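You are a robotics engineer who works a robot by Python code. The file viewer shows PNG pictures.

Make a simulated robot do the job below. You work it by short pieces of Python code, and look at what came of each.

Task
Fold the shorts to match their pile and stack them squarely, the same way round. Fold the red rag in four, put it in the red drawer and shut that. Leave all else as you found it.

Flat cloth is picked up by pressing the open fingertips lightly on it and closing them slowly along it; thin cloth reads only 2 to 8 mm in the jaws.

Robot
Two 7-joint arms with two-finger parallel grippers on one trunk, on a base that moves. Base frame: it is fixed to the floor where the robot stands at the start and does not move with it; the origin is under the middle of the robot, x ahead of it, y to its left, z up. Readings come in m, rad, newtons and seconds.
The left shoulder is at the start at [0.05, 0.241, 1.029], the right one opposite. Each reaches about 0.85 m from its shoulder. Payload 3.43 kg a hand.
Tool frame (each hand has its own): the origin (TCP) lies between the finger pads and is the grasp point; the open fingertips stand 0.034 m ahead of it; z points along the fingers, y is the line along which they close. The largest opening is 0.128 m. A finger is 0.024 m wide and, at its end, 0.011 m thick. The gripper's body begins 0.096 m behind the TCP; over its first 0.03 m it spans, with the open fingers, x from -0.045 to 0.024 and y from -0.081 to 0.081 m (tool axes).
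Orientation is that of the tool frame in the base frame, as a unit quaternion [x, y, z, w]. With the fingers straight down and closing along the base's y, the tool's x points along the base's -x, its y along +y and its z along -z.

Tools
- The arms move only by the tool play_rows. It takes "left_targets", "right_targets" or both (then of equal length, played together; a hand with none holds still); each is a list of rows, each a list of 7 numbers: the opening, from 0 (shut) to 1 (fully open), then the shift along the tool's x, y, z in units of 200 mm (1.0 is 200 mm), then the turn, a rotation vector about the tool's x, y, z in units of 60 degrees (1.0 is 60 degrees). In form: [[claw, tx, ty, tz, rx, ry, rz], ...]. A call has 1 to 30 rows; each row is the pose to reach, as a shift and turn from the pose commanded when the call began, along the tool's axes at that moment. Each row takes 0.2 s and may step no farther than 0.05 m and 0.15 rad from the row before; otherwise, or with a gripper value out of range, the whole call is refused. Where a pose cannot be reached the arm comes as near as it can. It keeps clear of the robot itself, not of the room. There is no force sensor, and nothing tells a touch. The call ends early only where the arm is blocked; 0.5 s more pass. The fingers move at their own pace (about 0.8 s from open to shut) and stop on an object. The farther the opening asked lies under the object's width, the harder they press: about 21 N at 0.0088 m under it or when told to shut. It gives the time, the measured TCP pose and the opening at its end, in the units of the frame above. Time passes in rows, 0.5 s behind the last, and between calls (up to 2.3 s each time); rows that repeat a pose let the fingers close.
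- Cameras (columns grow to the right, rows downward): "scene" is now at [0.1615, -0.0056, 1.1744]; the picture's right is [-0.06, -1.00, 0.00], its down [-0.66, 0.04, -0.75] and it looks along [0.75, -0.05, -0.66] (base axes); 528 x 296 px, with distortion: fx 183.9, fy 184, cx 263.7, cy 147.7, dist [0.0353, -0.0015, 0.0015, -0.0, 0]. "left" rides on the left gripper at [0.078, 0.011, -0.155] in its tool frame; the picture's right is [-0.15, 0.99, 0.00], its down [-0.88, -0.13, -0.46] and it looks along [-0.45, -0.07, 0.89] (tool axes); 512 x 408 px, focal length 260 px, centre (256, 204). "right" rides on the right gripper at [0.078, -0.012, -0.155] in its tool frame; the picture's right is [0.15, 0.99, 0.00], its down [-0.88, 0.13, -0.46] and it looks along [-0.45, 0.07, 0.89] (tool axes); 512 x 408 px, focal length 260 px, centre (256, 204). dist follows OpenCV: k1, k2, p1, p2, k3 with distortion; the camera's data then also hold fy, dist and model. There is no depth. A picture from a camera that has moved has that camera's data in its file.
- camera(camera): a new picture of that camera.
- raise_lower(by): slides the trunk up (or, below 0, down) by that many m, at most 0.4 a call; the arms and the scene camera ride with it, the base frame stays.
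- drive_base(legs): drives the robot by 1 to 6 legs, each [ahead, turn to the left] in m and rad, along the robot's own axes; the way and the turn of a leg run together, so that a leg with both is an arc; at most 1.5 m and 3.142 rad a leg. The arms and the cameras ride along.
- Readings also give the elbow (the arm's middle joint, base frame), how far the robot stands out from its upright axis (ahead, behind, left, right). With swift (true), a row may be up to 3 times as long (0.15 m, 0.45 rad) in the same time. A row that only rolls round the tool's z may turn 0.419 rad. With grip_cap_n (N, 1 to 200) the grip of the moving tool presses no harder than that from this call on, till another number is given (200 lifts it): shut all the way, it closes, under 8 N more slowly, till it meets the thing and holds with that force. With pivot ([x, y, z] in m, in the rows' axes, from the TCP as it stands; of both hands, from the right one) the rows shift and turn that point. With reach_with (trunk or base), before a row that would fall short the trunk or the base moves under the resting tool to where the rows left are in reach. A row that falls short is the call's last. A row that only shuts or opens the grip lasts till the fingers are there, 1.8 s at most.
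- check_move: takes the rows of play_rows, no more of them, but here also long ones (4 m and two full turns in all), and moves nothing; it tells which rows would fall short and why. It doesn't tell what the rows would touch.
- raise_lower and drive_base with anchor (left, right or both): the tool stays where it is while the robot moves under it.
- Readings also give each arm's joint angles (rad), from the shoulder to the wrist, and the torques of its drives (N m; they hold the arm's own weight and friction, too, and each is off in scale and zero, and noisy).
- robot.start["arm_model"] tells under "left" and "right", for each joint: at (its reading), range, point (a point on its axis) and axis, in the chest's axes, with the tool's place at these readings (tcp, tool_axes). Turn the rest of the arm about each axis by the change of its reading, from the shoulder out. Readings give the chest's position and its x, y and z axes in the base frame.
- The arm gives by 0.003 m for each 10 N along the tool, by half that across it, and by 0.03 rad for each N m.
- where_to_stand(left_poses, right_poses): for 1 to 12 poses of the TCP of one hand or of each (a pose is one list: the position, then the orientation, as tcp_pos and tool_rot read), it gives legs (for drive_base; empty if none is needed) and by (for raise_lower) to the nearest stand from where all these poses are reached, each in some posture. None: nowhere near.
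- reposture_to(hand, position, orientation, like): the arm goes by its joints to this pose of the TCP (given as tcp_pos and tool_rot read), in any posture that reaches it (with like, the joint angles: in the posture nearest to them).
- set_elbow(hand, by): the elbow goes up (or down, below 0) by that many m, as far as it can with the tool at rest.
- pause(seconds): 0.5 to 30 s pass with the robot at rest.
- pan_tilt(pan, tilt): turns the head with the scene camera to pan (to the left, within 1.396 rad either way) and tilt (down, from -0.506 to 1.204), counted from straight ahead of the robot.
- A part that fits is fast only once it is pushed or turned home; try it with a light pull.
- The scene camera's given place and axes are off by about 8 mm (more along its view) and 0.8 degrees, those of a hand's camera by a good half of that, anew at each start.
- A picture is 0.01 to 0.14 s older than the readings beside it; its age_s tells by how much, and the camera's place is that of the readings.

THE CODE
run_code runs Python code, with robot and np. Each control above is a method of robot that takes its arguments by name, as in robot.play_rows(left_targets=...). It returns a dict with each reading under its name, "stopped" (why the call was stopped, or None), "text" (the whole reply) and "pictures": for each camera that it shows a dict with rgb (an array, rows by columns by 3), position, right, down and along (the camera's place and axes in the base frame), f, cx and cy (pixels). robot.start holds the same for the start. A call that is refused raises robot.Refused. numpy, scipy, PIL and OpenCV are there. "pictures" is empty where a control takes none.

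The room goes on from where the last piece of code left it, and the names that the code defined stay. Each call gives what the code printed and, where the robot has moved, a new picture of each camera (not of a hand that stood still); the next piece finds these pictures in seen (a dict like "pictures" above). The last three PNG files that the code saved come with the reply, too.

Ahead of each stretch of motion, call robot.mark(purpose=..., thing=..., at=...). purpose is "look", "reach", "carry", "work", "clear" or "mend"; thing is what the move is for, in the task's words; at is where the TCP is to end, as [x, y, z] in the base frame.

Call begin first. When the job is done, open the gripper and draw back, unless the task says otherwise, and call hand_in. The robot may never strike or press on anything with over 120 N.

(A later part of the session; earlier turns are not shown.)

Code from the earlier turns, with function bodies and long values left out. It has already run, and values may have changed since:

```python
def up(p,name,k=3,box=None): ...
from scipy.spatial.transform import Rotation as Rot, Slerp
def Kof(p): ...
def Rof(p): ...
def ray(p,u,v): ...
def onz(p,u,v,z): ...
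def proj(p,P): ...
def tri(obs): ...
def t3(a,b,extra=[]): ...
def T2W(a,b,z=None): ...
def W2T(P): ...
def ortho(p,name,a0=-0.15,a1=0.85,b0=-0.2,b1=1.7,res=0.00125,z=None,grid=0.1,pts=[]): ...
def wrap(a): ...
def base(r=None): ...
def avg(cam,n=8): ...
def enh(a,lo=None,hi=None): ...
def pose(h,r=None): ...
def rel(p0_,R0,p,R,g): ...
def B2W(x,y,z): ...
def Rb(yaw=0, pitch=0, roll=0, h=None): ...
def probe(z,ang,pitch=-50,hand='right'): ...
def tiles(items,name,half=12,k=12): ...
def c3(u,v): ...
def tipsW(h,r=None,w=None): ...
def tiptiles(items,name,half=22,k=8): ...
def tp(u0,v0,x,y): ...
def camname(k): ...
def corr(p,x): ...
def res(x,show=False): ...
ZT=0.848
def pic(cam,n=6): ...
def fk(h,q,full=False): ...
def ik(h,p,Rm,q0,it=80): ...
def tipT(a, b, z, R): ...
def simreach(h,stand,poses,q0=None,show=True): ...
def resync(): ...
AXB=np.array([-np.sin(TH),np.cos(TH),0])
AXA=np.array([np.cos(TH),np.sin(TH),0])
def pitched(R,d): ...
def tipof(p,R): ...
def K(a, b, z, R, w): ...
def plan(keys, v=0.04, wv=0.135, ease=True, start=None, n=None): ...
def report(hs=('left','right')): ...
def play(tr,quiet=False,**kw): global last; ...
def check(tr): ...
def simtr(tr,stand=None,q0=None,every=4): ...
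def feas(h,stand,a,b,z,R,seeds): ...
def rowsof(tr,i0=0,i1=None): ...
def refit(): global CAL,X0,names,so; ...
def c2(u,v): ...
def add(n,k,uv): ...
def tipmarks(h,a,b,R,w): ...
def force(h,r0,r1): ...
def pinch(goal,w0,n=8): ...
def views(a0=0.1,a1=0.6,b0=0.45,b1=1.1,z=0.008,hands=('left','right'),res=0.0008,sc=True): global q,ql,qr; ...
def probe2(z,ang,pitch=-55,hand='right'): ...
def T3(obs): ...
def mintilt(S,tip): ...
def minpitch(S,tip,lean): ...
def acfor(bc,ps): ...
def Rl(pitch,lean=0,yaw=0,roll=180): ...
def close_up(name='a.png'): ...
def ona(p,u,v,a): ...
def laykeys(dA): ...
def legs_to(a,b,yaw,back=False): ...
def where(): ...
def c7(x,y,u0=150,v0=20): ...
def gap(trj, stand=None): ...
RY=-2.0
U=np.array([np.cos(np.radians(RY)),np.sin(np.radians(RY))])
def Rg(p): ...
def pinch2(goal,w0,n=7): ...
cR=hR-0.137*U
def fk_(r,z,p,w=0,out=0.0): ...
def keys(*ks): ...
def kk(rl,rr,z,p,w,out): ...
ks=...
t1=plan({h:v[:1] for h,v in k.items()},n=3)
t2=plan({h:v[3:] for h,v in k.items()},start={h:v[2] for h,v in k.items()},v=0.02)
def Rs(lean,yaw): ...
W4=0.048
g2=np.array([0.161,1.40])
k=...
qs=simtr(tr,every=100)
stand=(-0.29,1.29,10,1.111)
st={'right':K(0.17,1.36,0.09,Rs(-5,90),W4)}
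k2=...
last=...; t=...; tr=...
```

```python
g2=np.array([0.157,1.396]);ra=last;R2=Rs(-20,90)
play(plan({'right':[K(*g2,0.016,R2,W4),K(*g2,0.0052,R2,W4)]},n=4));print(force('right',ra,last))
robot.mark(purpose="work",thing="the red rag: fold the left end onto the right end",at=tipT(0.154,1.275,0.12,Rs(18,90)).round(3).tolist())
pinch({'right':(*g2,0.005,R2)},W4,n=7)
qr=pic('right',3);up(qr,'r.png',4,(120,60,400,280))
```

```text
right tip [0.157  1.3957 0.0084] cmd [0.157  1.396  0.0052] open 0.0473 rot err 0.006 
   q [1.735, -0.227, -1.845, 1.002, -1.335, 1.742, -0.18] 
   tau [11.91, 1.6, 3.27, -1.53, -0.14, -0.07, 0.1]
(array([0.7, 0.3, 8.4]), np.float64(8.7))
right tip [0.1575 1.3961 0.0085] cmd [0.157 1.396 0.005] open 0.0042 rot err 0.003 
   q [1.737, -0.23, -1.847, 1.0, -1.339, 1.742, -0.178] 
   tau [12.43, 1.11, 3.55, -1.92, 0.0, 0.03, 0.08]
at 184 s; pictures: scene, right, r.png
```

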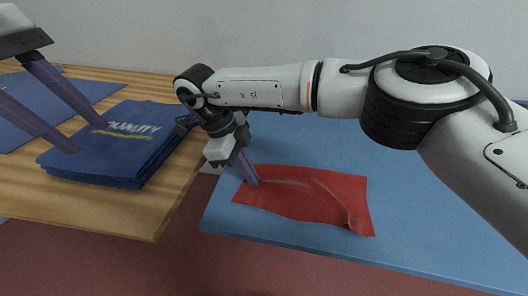

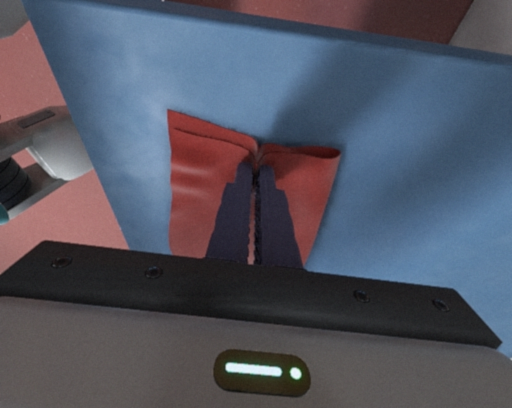

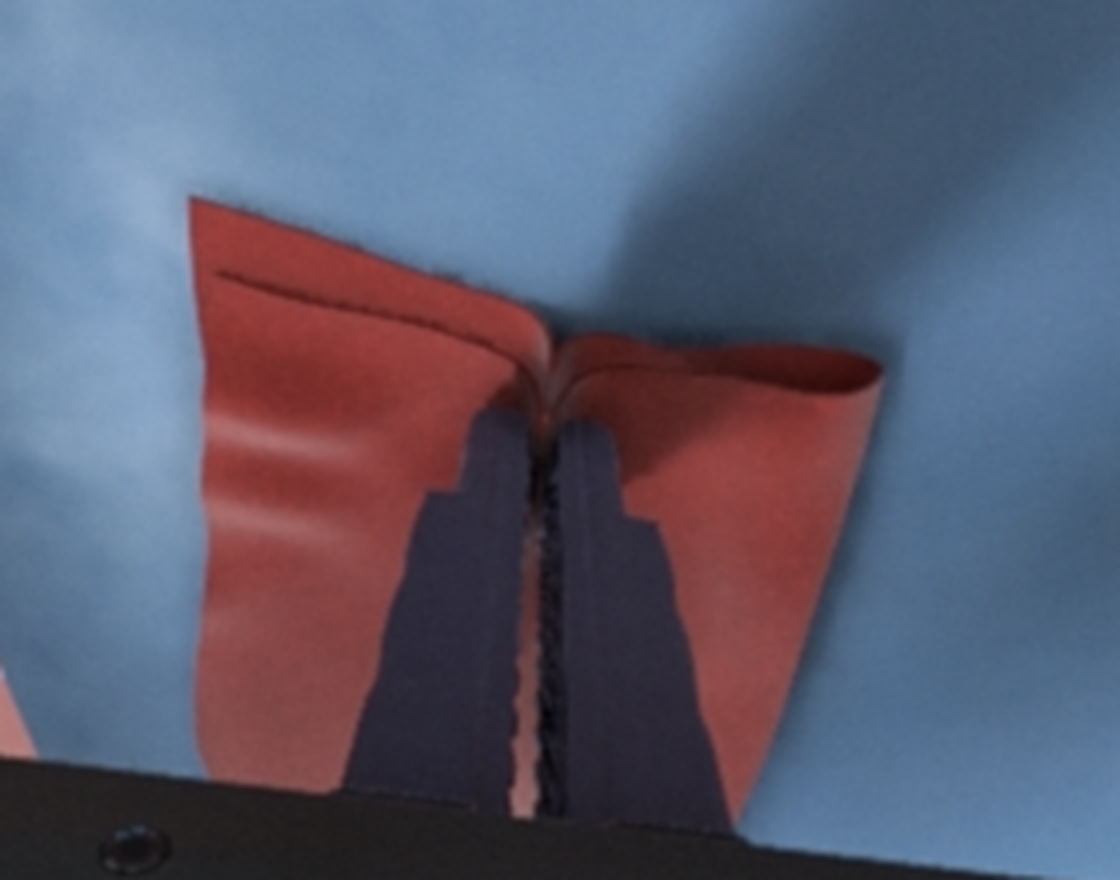

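```python
def f2(r,z,lean,w=0,da=0): return K(0.153+0.035*r+da,1.271+r,z,Rs(lean,90),w)
tr=plan({'right':[f2(0.115,0.04,-17),f2(0.075,0.092,-3),f2(0.005,0.118,20),f2(-0.033,0.092,34)]},v=0.022,wv=0.09);t=check(tr)
if 'short' not in t:
    play(tr);qr=pic('right',3);q=pic('scene');up(q,'s.png',7,(200,110,400,260));up(qr,'r.png',3,(60,0,460,280))
    ortho(q,'o.png',a0=0.02,a1=0.3,b0=1.05,b1=1.5,res=0.0005,z=ZT+0.004,grid=0.05);
```

```text
15 rows: every row is in reach
right tip [0.1518 1.2387 0.0922] cmd [0.1518 1.238  0.092 ] open 0.004 rot err 0.003 
   q [1.653, 1.093, -1.489, 2.032, -1.201, 1.162, -0.454] 
   tau [11.3, 0.33, 6.76, -1.33, 0.33, -0.4, 0.02]
at 187 s; pictures: scene, right, s.png, r.png, o.png
```

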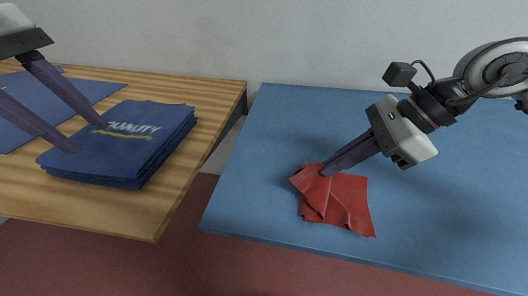

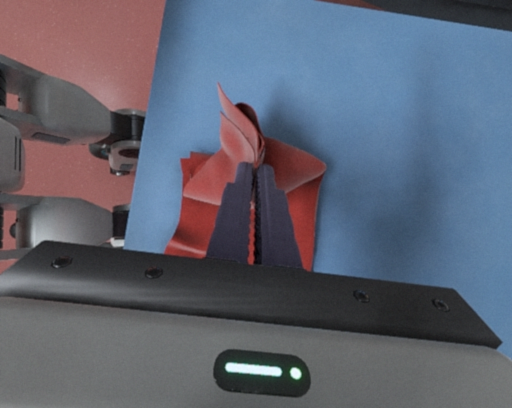

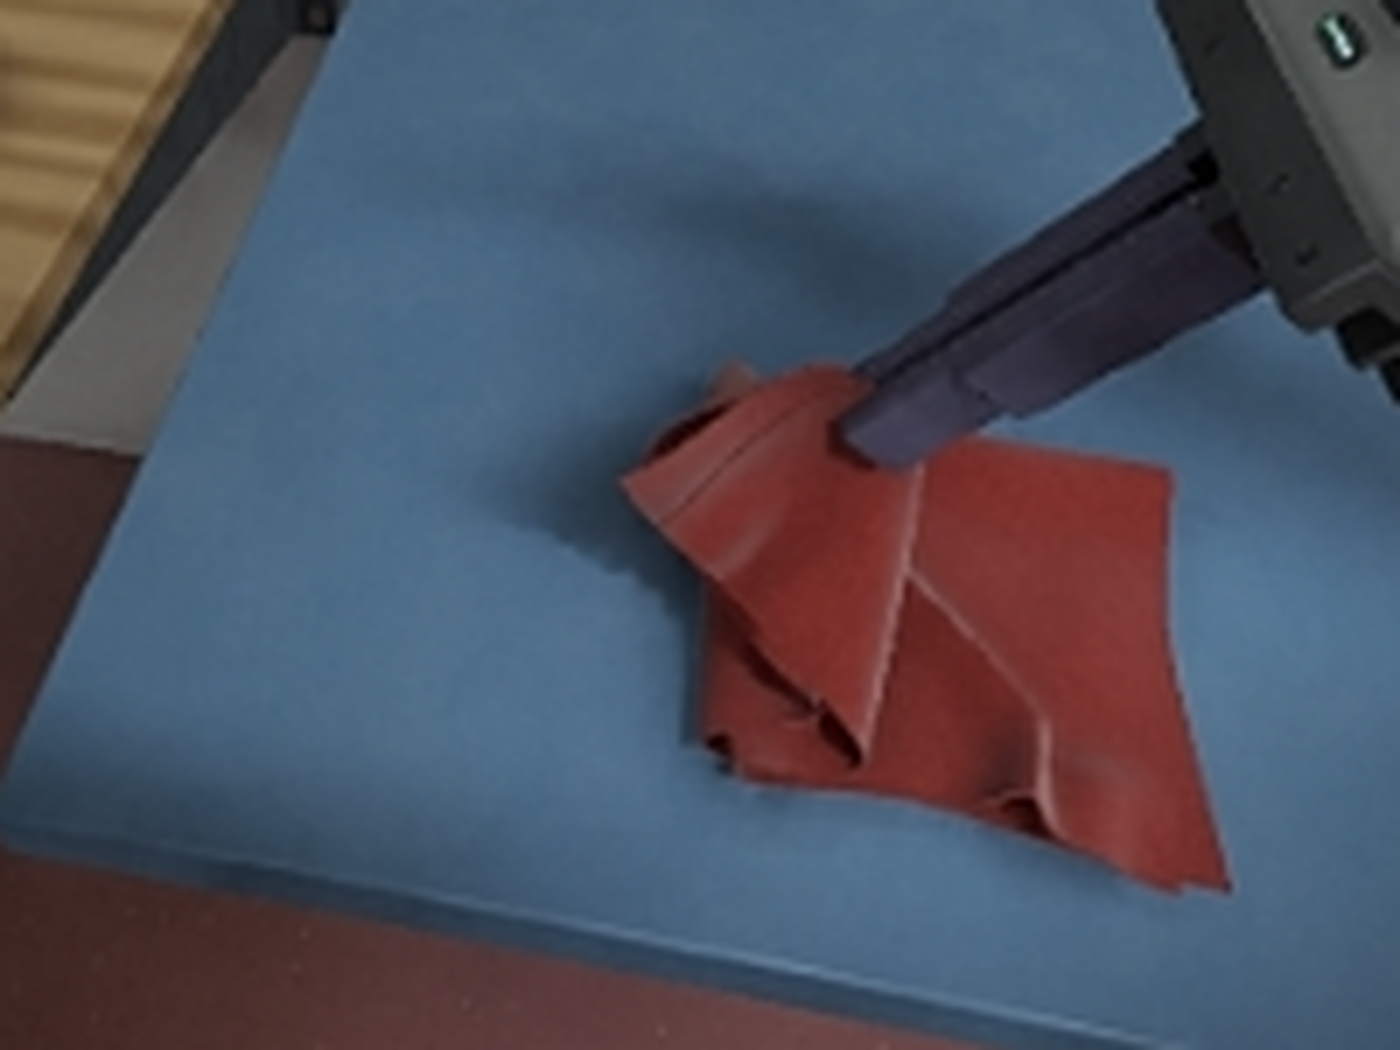

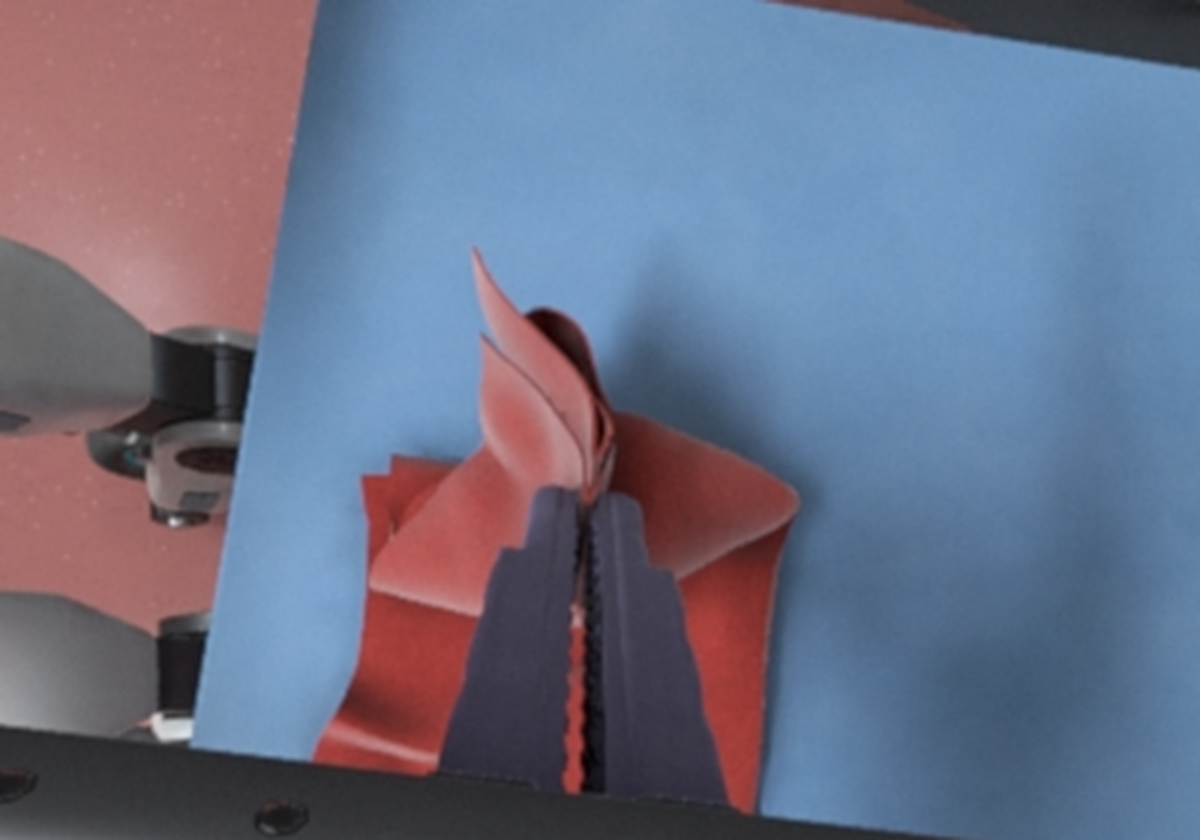

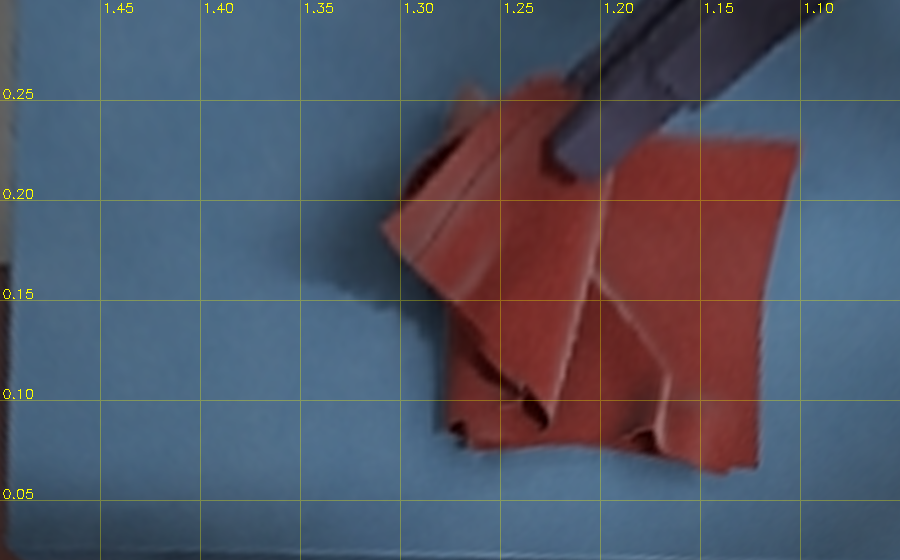

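```python
tr=plan({'right':[f2(-0.068,0.062,52),f2(-0.103,0.038,68)]},v=0.02,wv=0.09);t=check(tr)
if 'short' not in t:
    play(tr);qr=pic('right',3);q=pic('scene');up(q,'s.png',7,(230,110,430,260));up(qr,'r.png',3,(60,0,460,280))
    ortho(q,'o.png',a0=0.02,a1=0.3,b0=1.0,b1=1.4,res=0.0005,z=ZT+0.004,grid=0.05);
```

```text
9 rows: every row is in reach
right tip [0.1487 1.169  0.0385] cmd [0.1494 1.168  0.038 ] open 0.004 rot err 0.003 
   q [1.114, 1.449, -1.48, 1.862, -0.394, 0.892, -1.665] 
   tau [7.95, 4.44, 6.28, 0.44, 0.75, 0.25, 0.05]
at 190 s; pictures: scene, right, s.png, r.png, o.png
```

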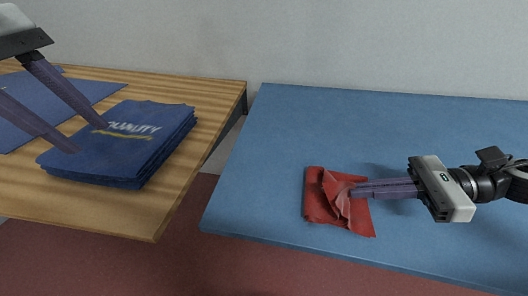

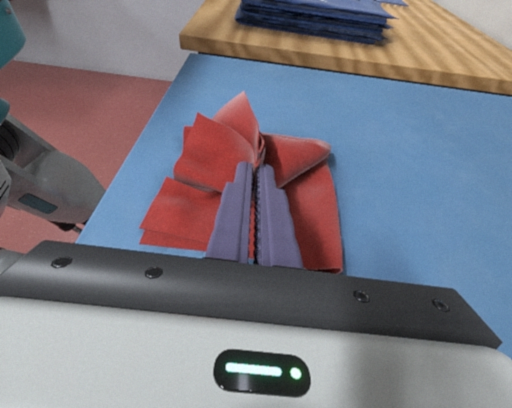

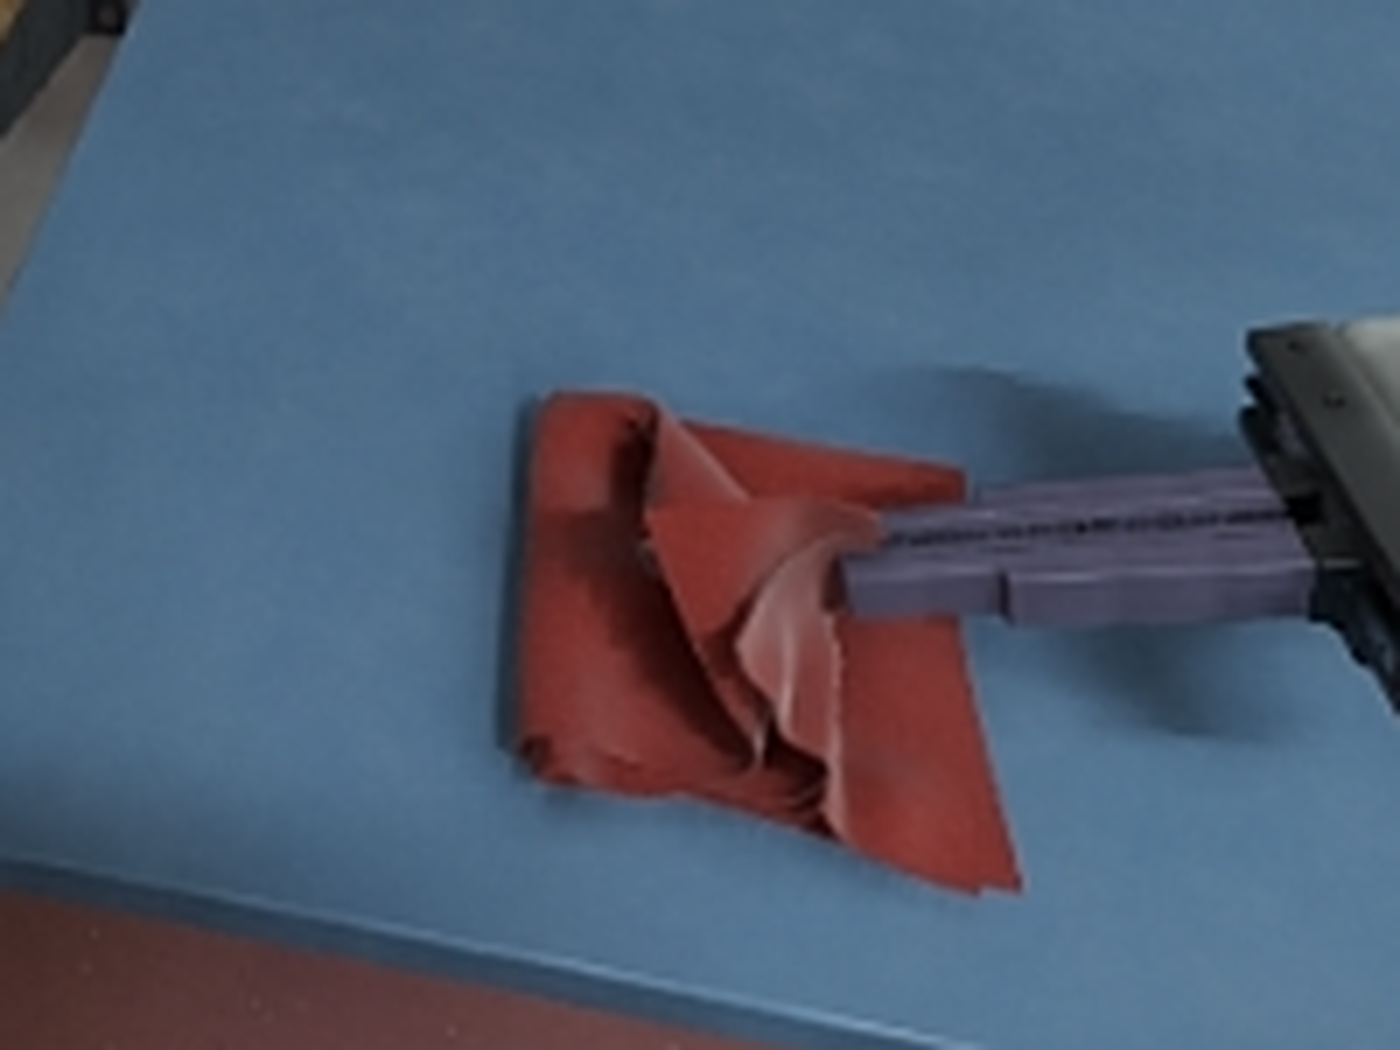

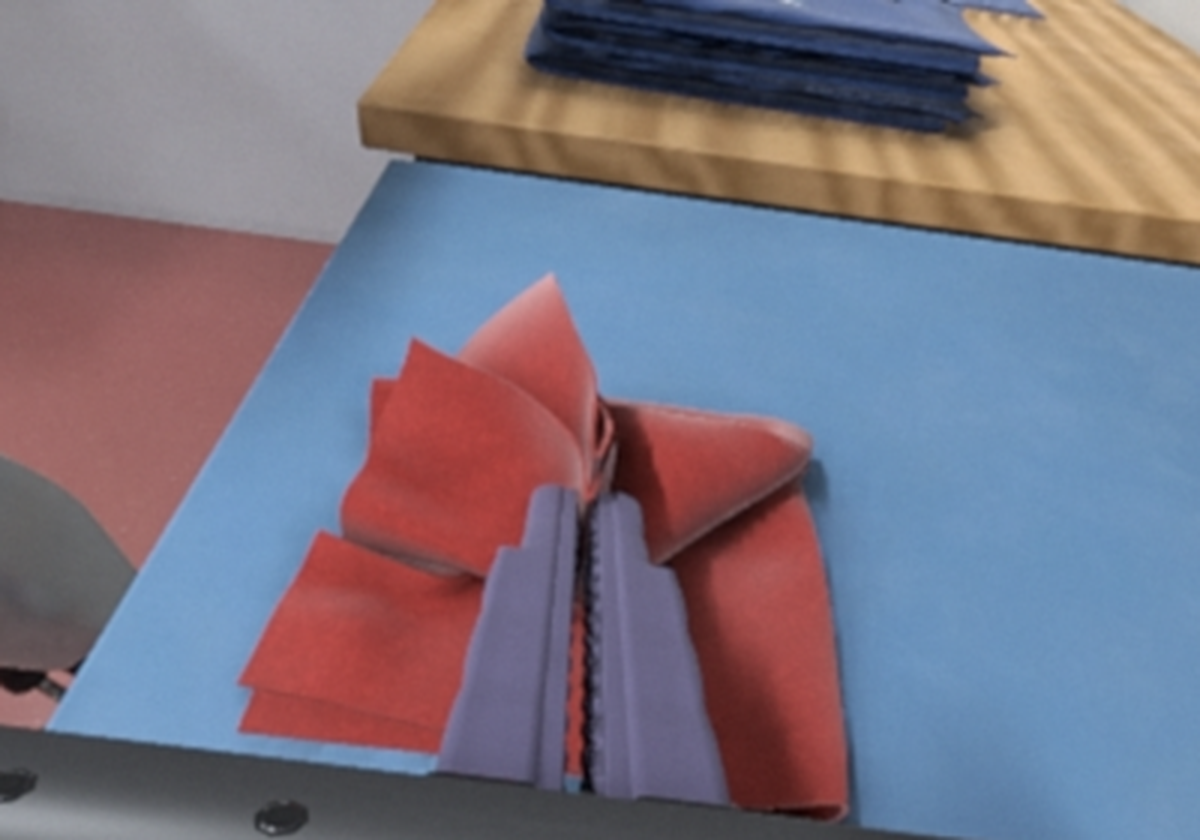

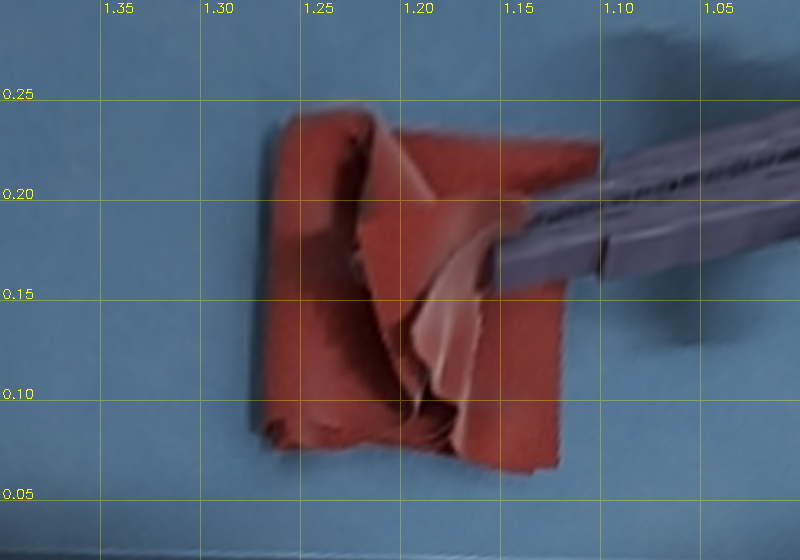

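```python
robot.mark(purpose="clear",thing="the red rag",at=tipT(0.146,1.06,0.07,Rs(55,90)).round(3).tolist())
v=[f2(-0.103,0.040,69,0.02),f2(-0.106,0.041,69,0.035),f2(-0.115,0.042,69,0.045),f2(-0.17,0.046,66,0.05),f2(-0.21,0.075,55,0.05)]
tr={'right':[(q_[0]-q_[1].apply([0,0,0.034]),q_[1],q_[2]) for q_ in v[:3]]}
tr['right']+=plan({'right':v[3:]},start={'right':v[2]},v=0.03)['right'];t=check(tr)
if 'short' not in t:
    play(tr);qr=pic('right',3);q=pic('scene');up(q,'s.png',7,(230,110,430,260));up(qr,'r.png',3,(60,0,460,280))
    ortho(q,'o.png',a0=0.02,a1=0.3,b0=1.0,b1=1.4,res=0.0005,z=ZT+0.006,grid=0.05);
```

```text
9 rows: every row is in reach
right tip [0.145  1.0613 0.0749] cmd [0.1456 1.061  0.075 ] open 0.0496 rot err 0.003 
   q [1.196, 1.63, -1.318, 1.799, -0.614, 1.215, -1.436] 
   tau [6.94, 3.71, 6.66, -0.95, 0.93, 0.18, 0.01]
at 192 s; pictures: scene, right, s.png, r.png, o.png
```

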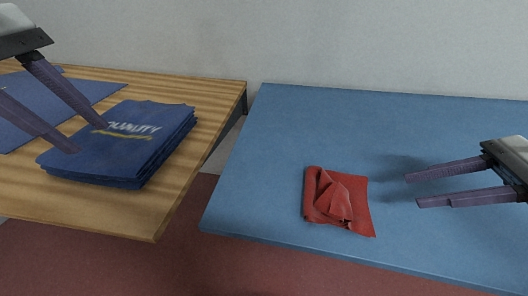

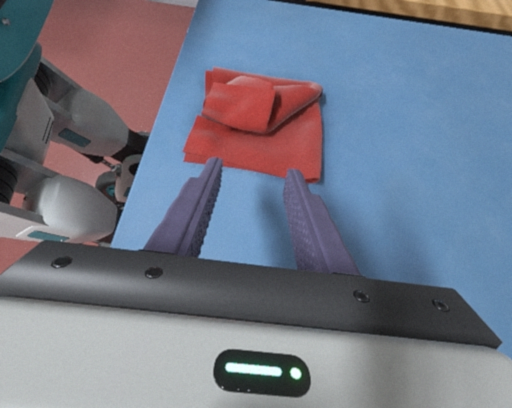

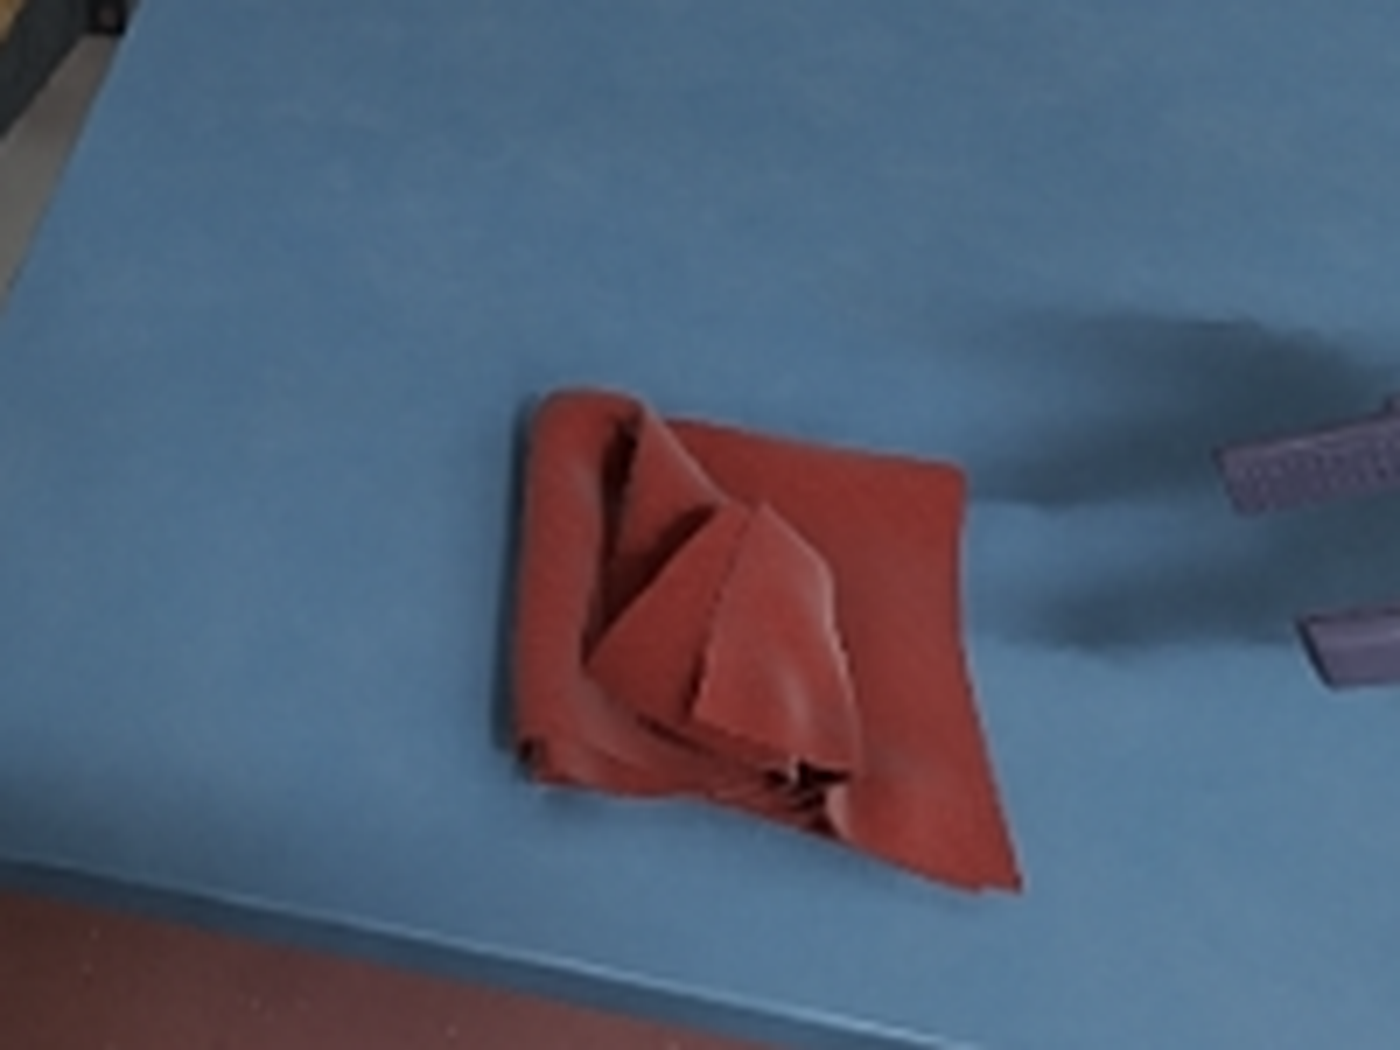

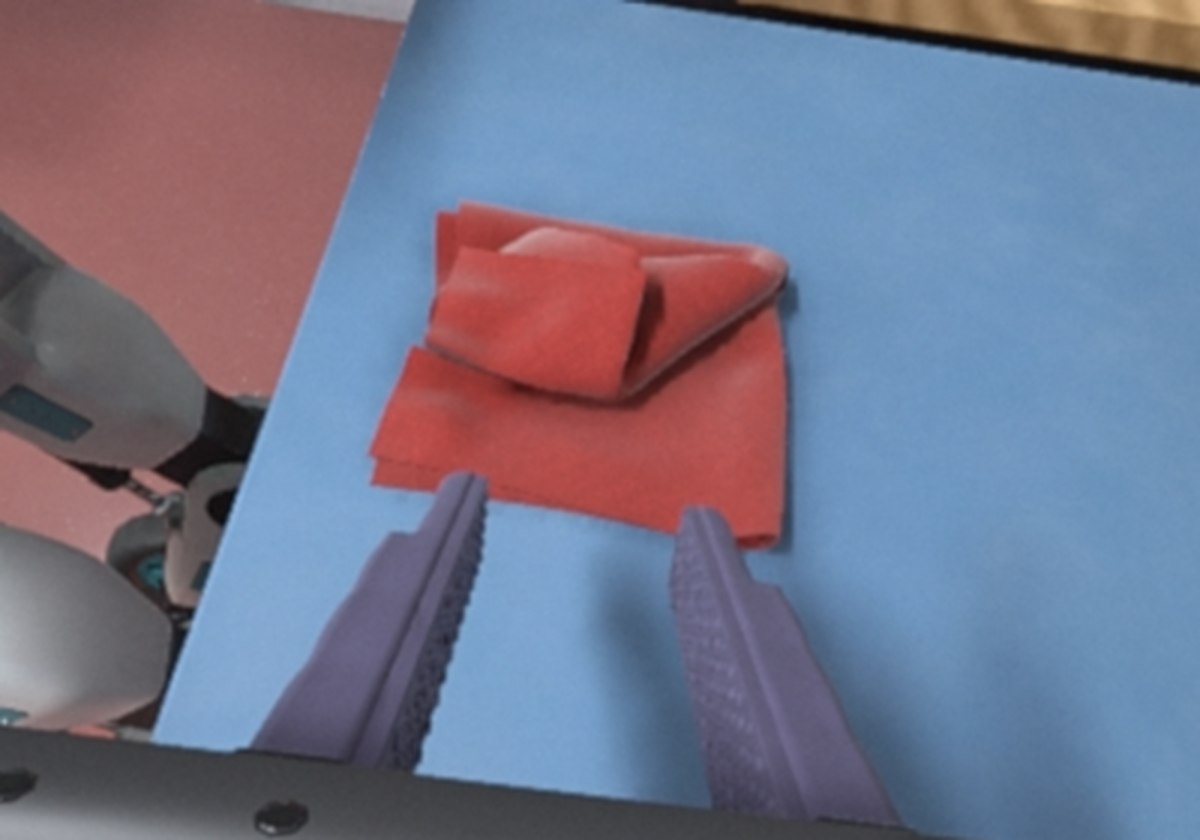

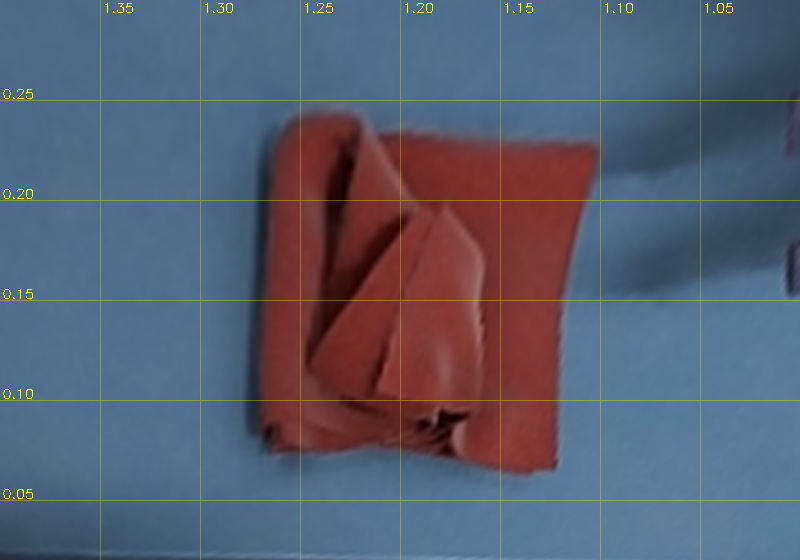

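```python
robot.mark(purpose="mend",thing="the red rag: stroke the turned-back corners flat",at=tipT(0.135,1.262,0.05,Rs(-5,90)).round(3).tolist())
tr=plan({'right':[K(0.14,1.17,0.085,Rs(22,90),0.025),K(0.135,1.268,0.05,Rs(-5,90),0.012)]},v=0.035);t=check(tr)
if 'short' not in t:
    qr_prev=qr
    play(tr);qr=pic('right',5);q8=q;up(qr,'r.png',4,(110,60,400,280));q=pic('scene');up(q,'s.png',7,(230,110,430,260))
```

```text
10 rows: every row is in reach
right tip [0.1344 1.268  0.0501] cmd [0.135 1.268 0.05 ] open 0.0127 rot err 0.005 
   q [1.651, 0.459, -1.487, 1.81, -1.475, 1.761, 0.0] 
   tau [13.95, 0.52, 6.63, -1.12, -0.07, 0.18, 0.03]
at 195 s; pictures: scene, right, r.png, s.png
```

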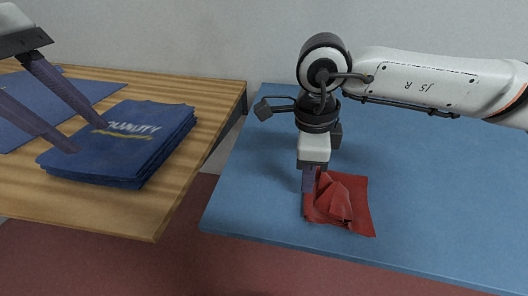

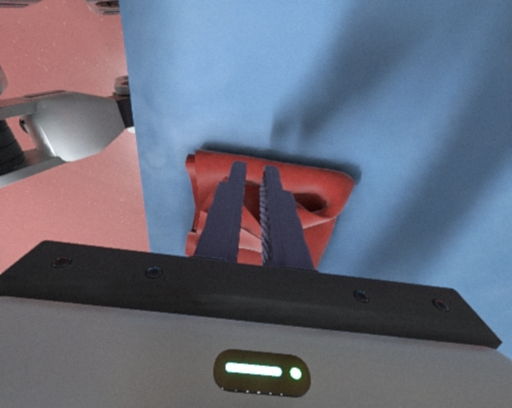

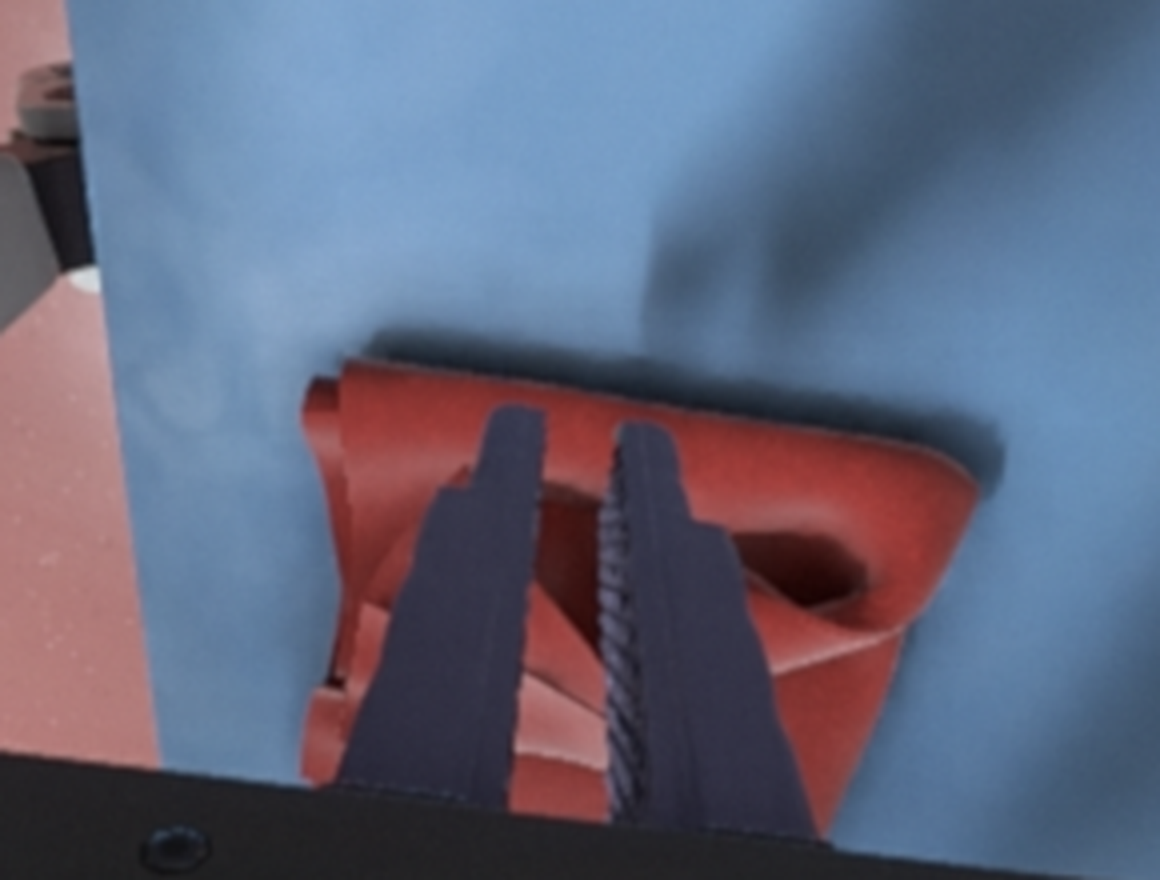

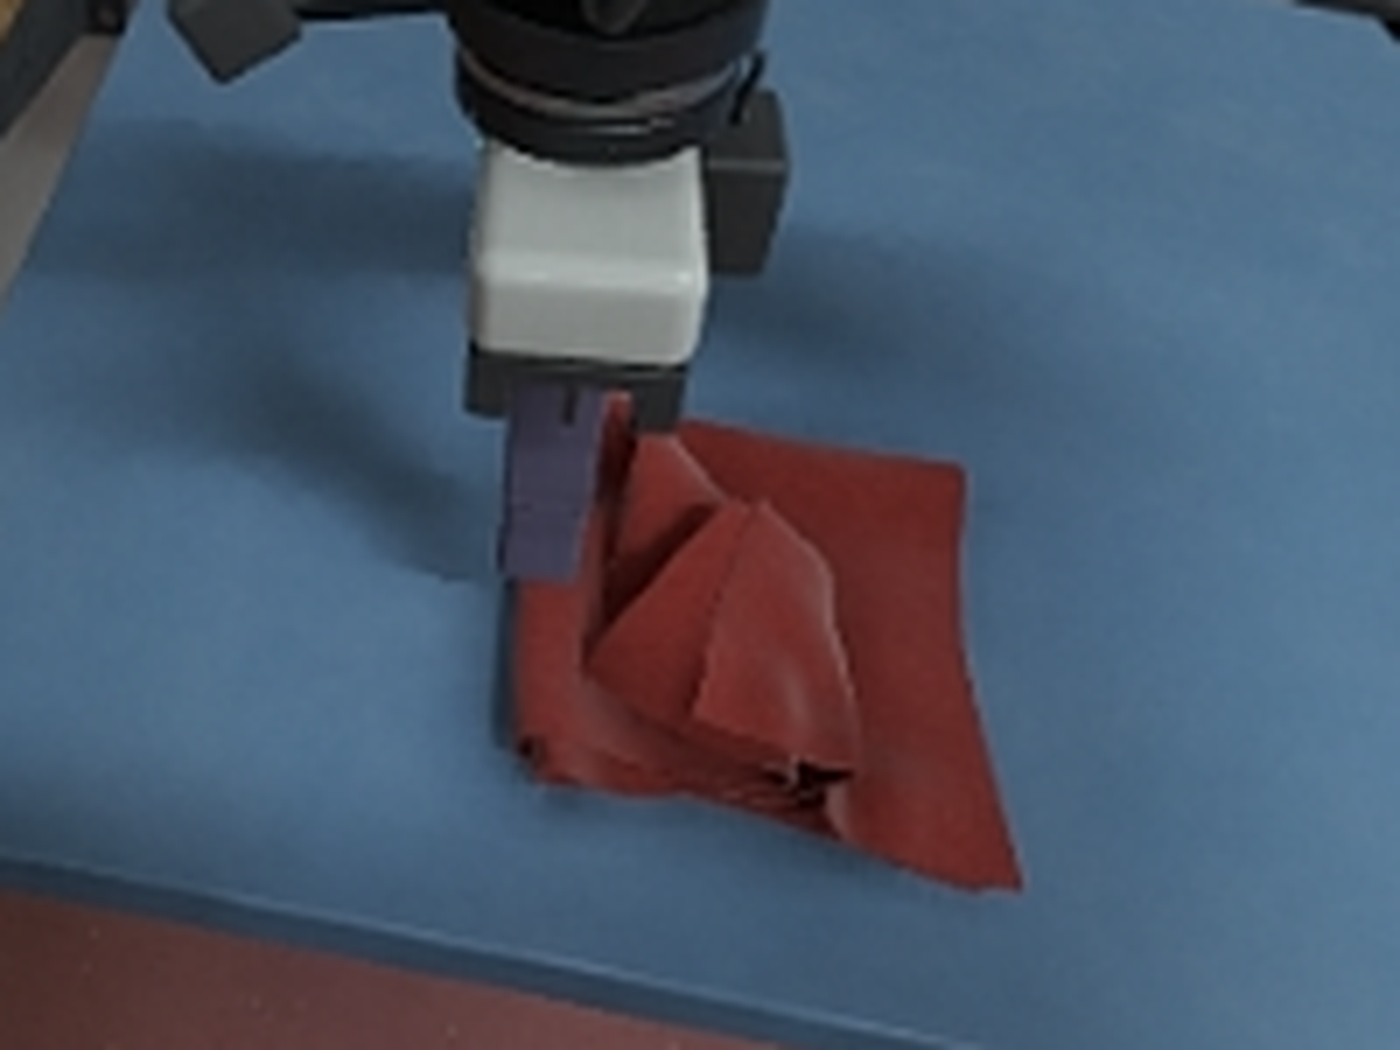

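```python
import inspect
report()
ps=pic('scene',4); pr=pic('right',4); pl=pic('left',4)
print(ps.keys())
up(ps,'s.png',3,None); up(pr,'r.png',2,None); up(pl,'l.png',2,None)
```

```text
left tip [0.073  1.6657 0.19  ] cmd [0.0728 1.6659 0.1896] open 0.0502 rot err 0.000 
   q [1.885, 1.131, -1.368, 1.684, -1.145, 1.868, -1.025] 
   tau [9.16, -2.5, 4.82, -0.4, 0.24, -0.39, 0.06]
right tip [0.1344 1.268  0.0501] cmd [0.135 1.268 0.05 ] open 0.0127 rot err 0.005 
   q [1.651, 0.459, -1.487, 1.81, -1.475, 1.761, 0.0] 
   tau [13.95, 0.52, 6.63, -1.12, -0.07, 0.18, 0.03]
dict_keys(['position', 'right', 'down', 'along', 'f', 'cx', 'cy', 'fy', 'dist', 'model', 'age_s', 'rgb'])
at 195 s; pictures: s.png, r.png, l.png
```

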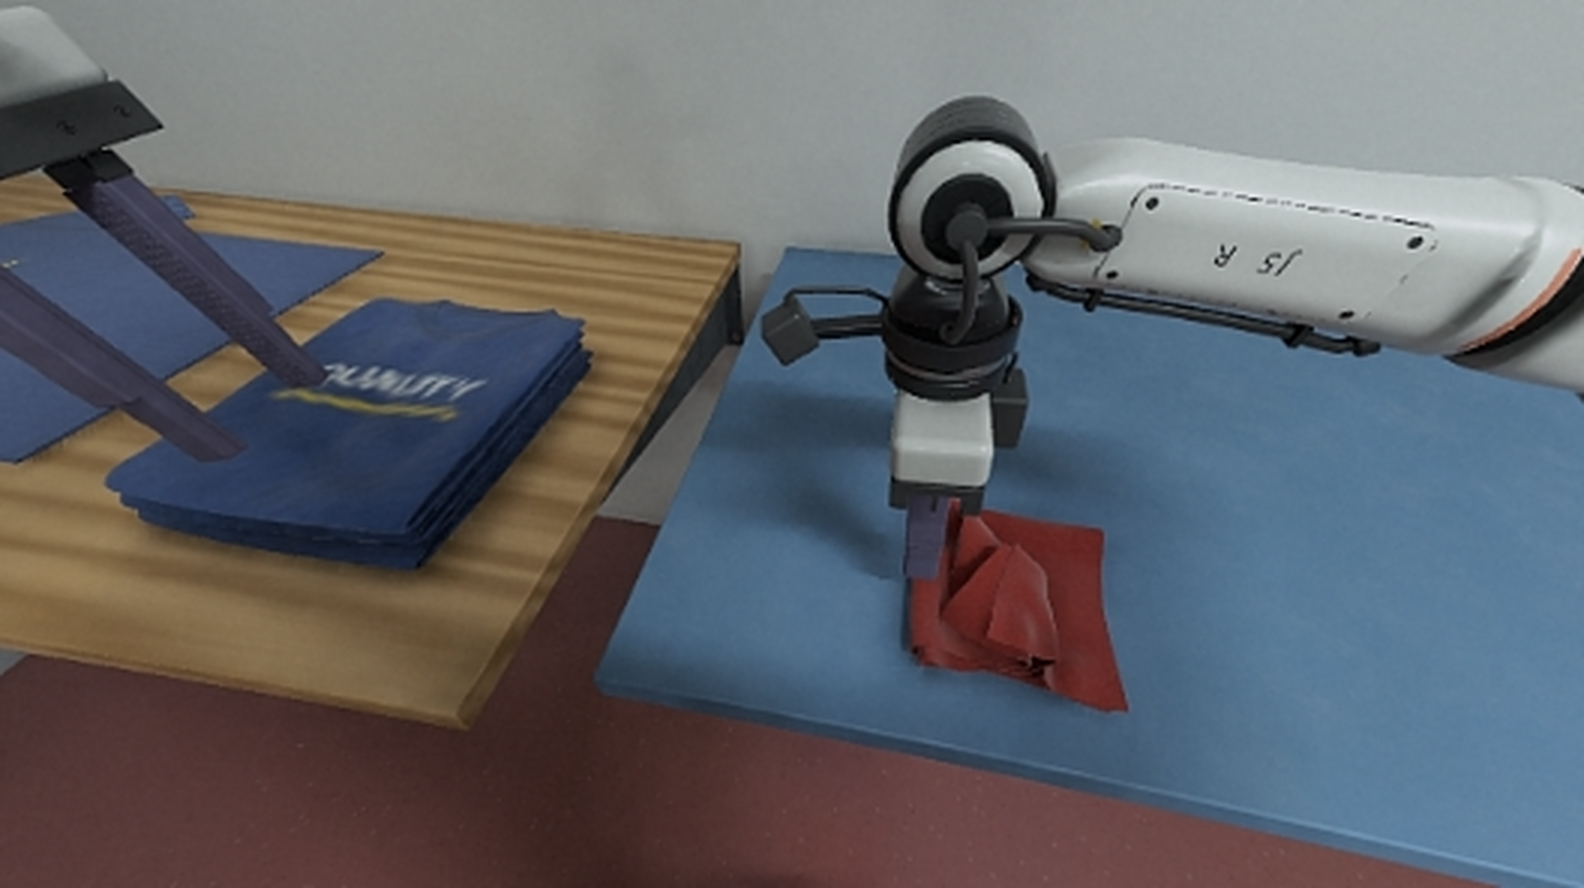

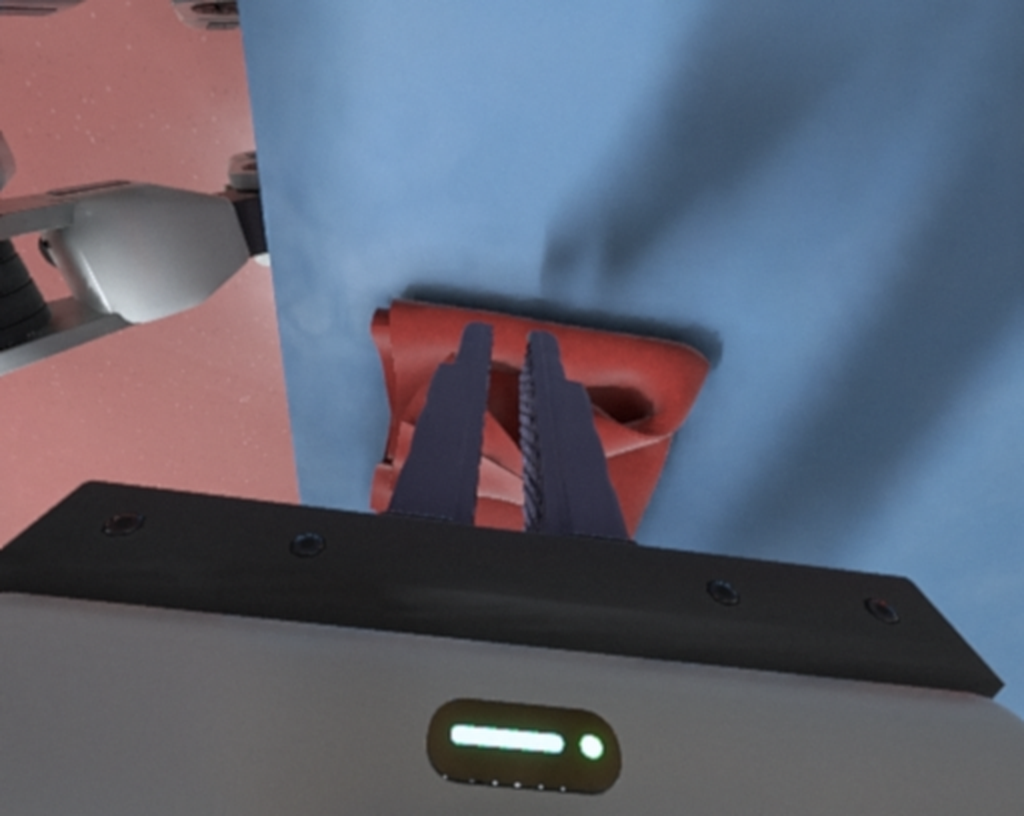

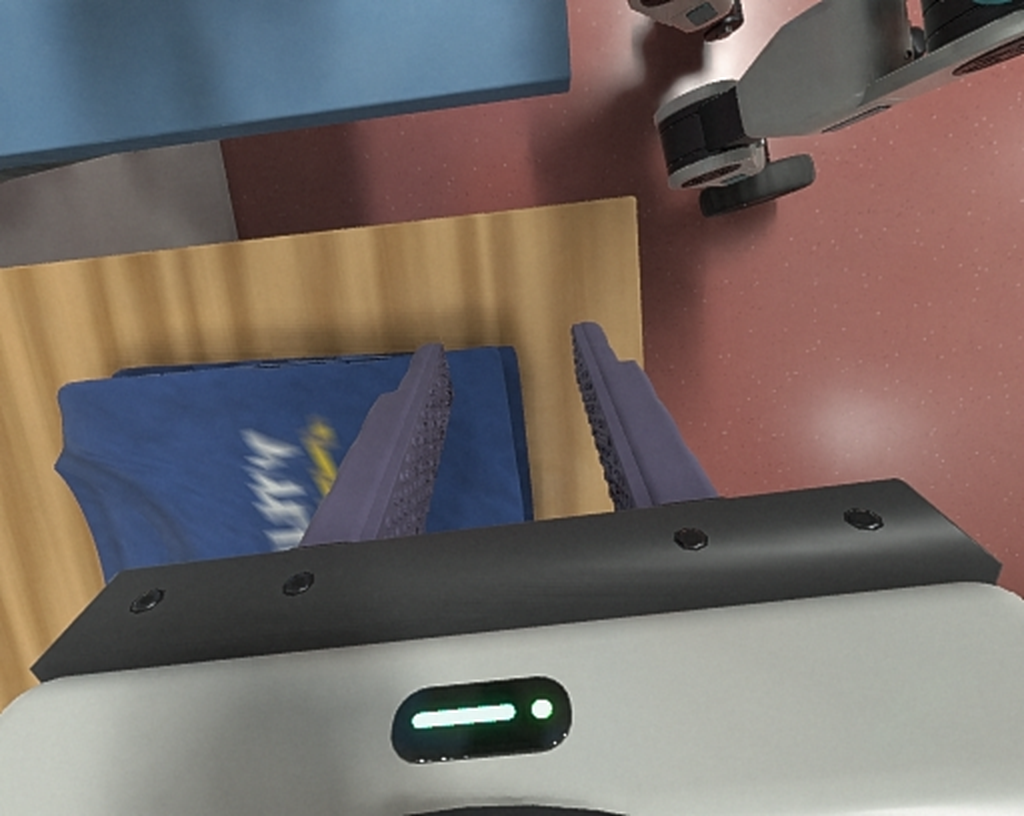

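```python
ps=pic('scene',12)
up(ps,'s.png',12,(290,160,385,245))
pr=pic('right',6)
up(pr,'r.png',5,(170,135,375,285))
ortho(ps,'o.png',0.02,0.30,1.05,1.33,0.0003,ZT+0.012,0.02)
import dis
print(K(0.1,1.2,0.05,Rs(0,90),0.02))
print(np.round(Rs(0,90),2), np.round(Rs(0,0),2), np.round(Rb(0,0,180),2), np.round(Rb(0,30,180),2), AXA,AXB)
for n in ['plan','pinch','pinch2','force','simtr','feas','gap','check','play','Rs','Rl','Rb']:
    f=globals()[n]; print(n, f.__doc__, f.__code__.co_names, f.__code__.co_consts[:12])
```

```text
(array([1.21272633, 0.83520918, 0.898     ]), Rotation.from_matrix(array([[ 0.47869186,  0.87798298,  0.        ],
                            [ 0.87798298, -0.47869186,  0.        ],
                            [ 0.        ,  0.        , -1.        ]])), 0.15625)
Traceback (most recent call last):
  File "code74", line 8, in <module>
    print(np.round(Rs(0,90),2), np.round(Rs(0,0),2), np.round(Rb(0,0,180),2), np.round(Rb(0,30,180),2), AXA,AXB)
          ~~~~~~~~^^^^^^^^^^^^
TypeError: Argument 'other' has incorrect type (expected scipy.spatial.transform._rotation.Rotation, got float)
at 195 s; pictures: s.png, r.png, o.png
```

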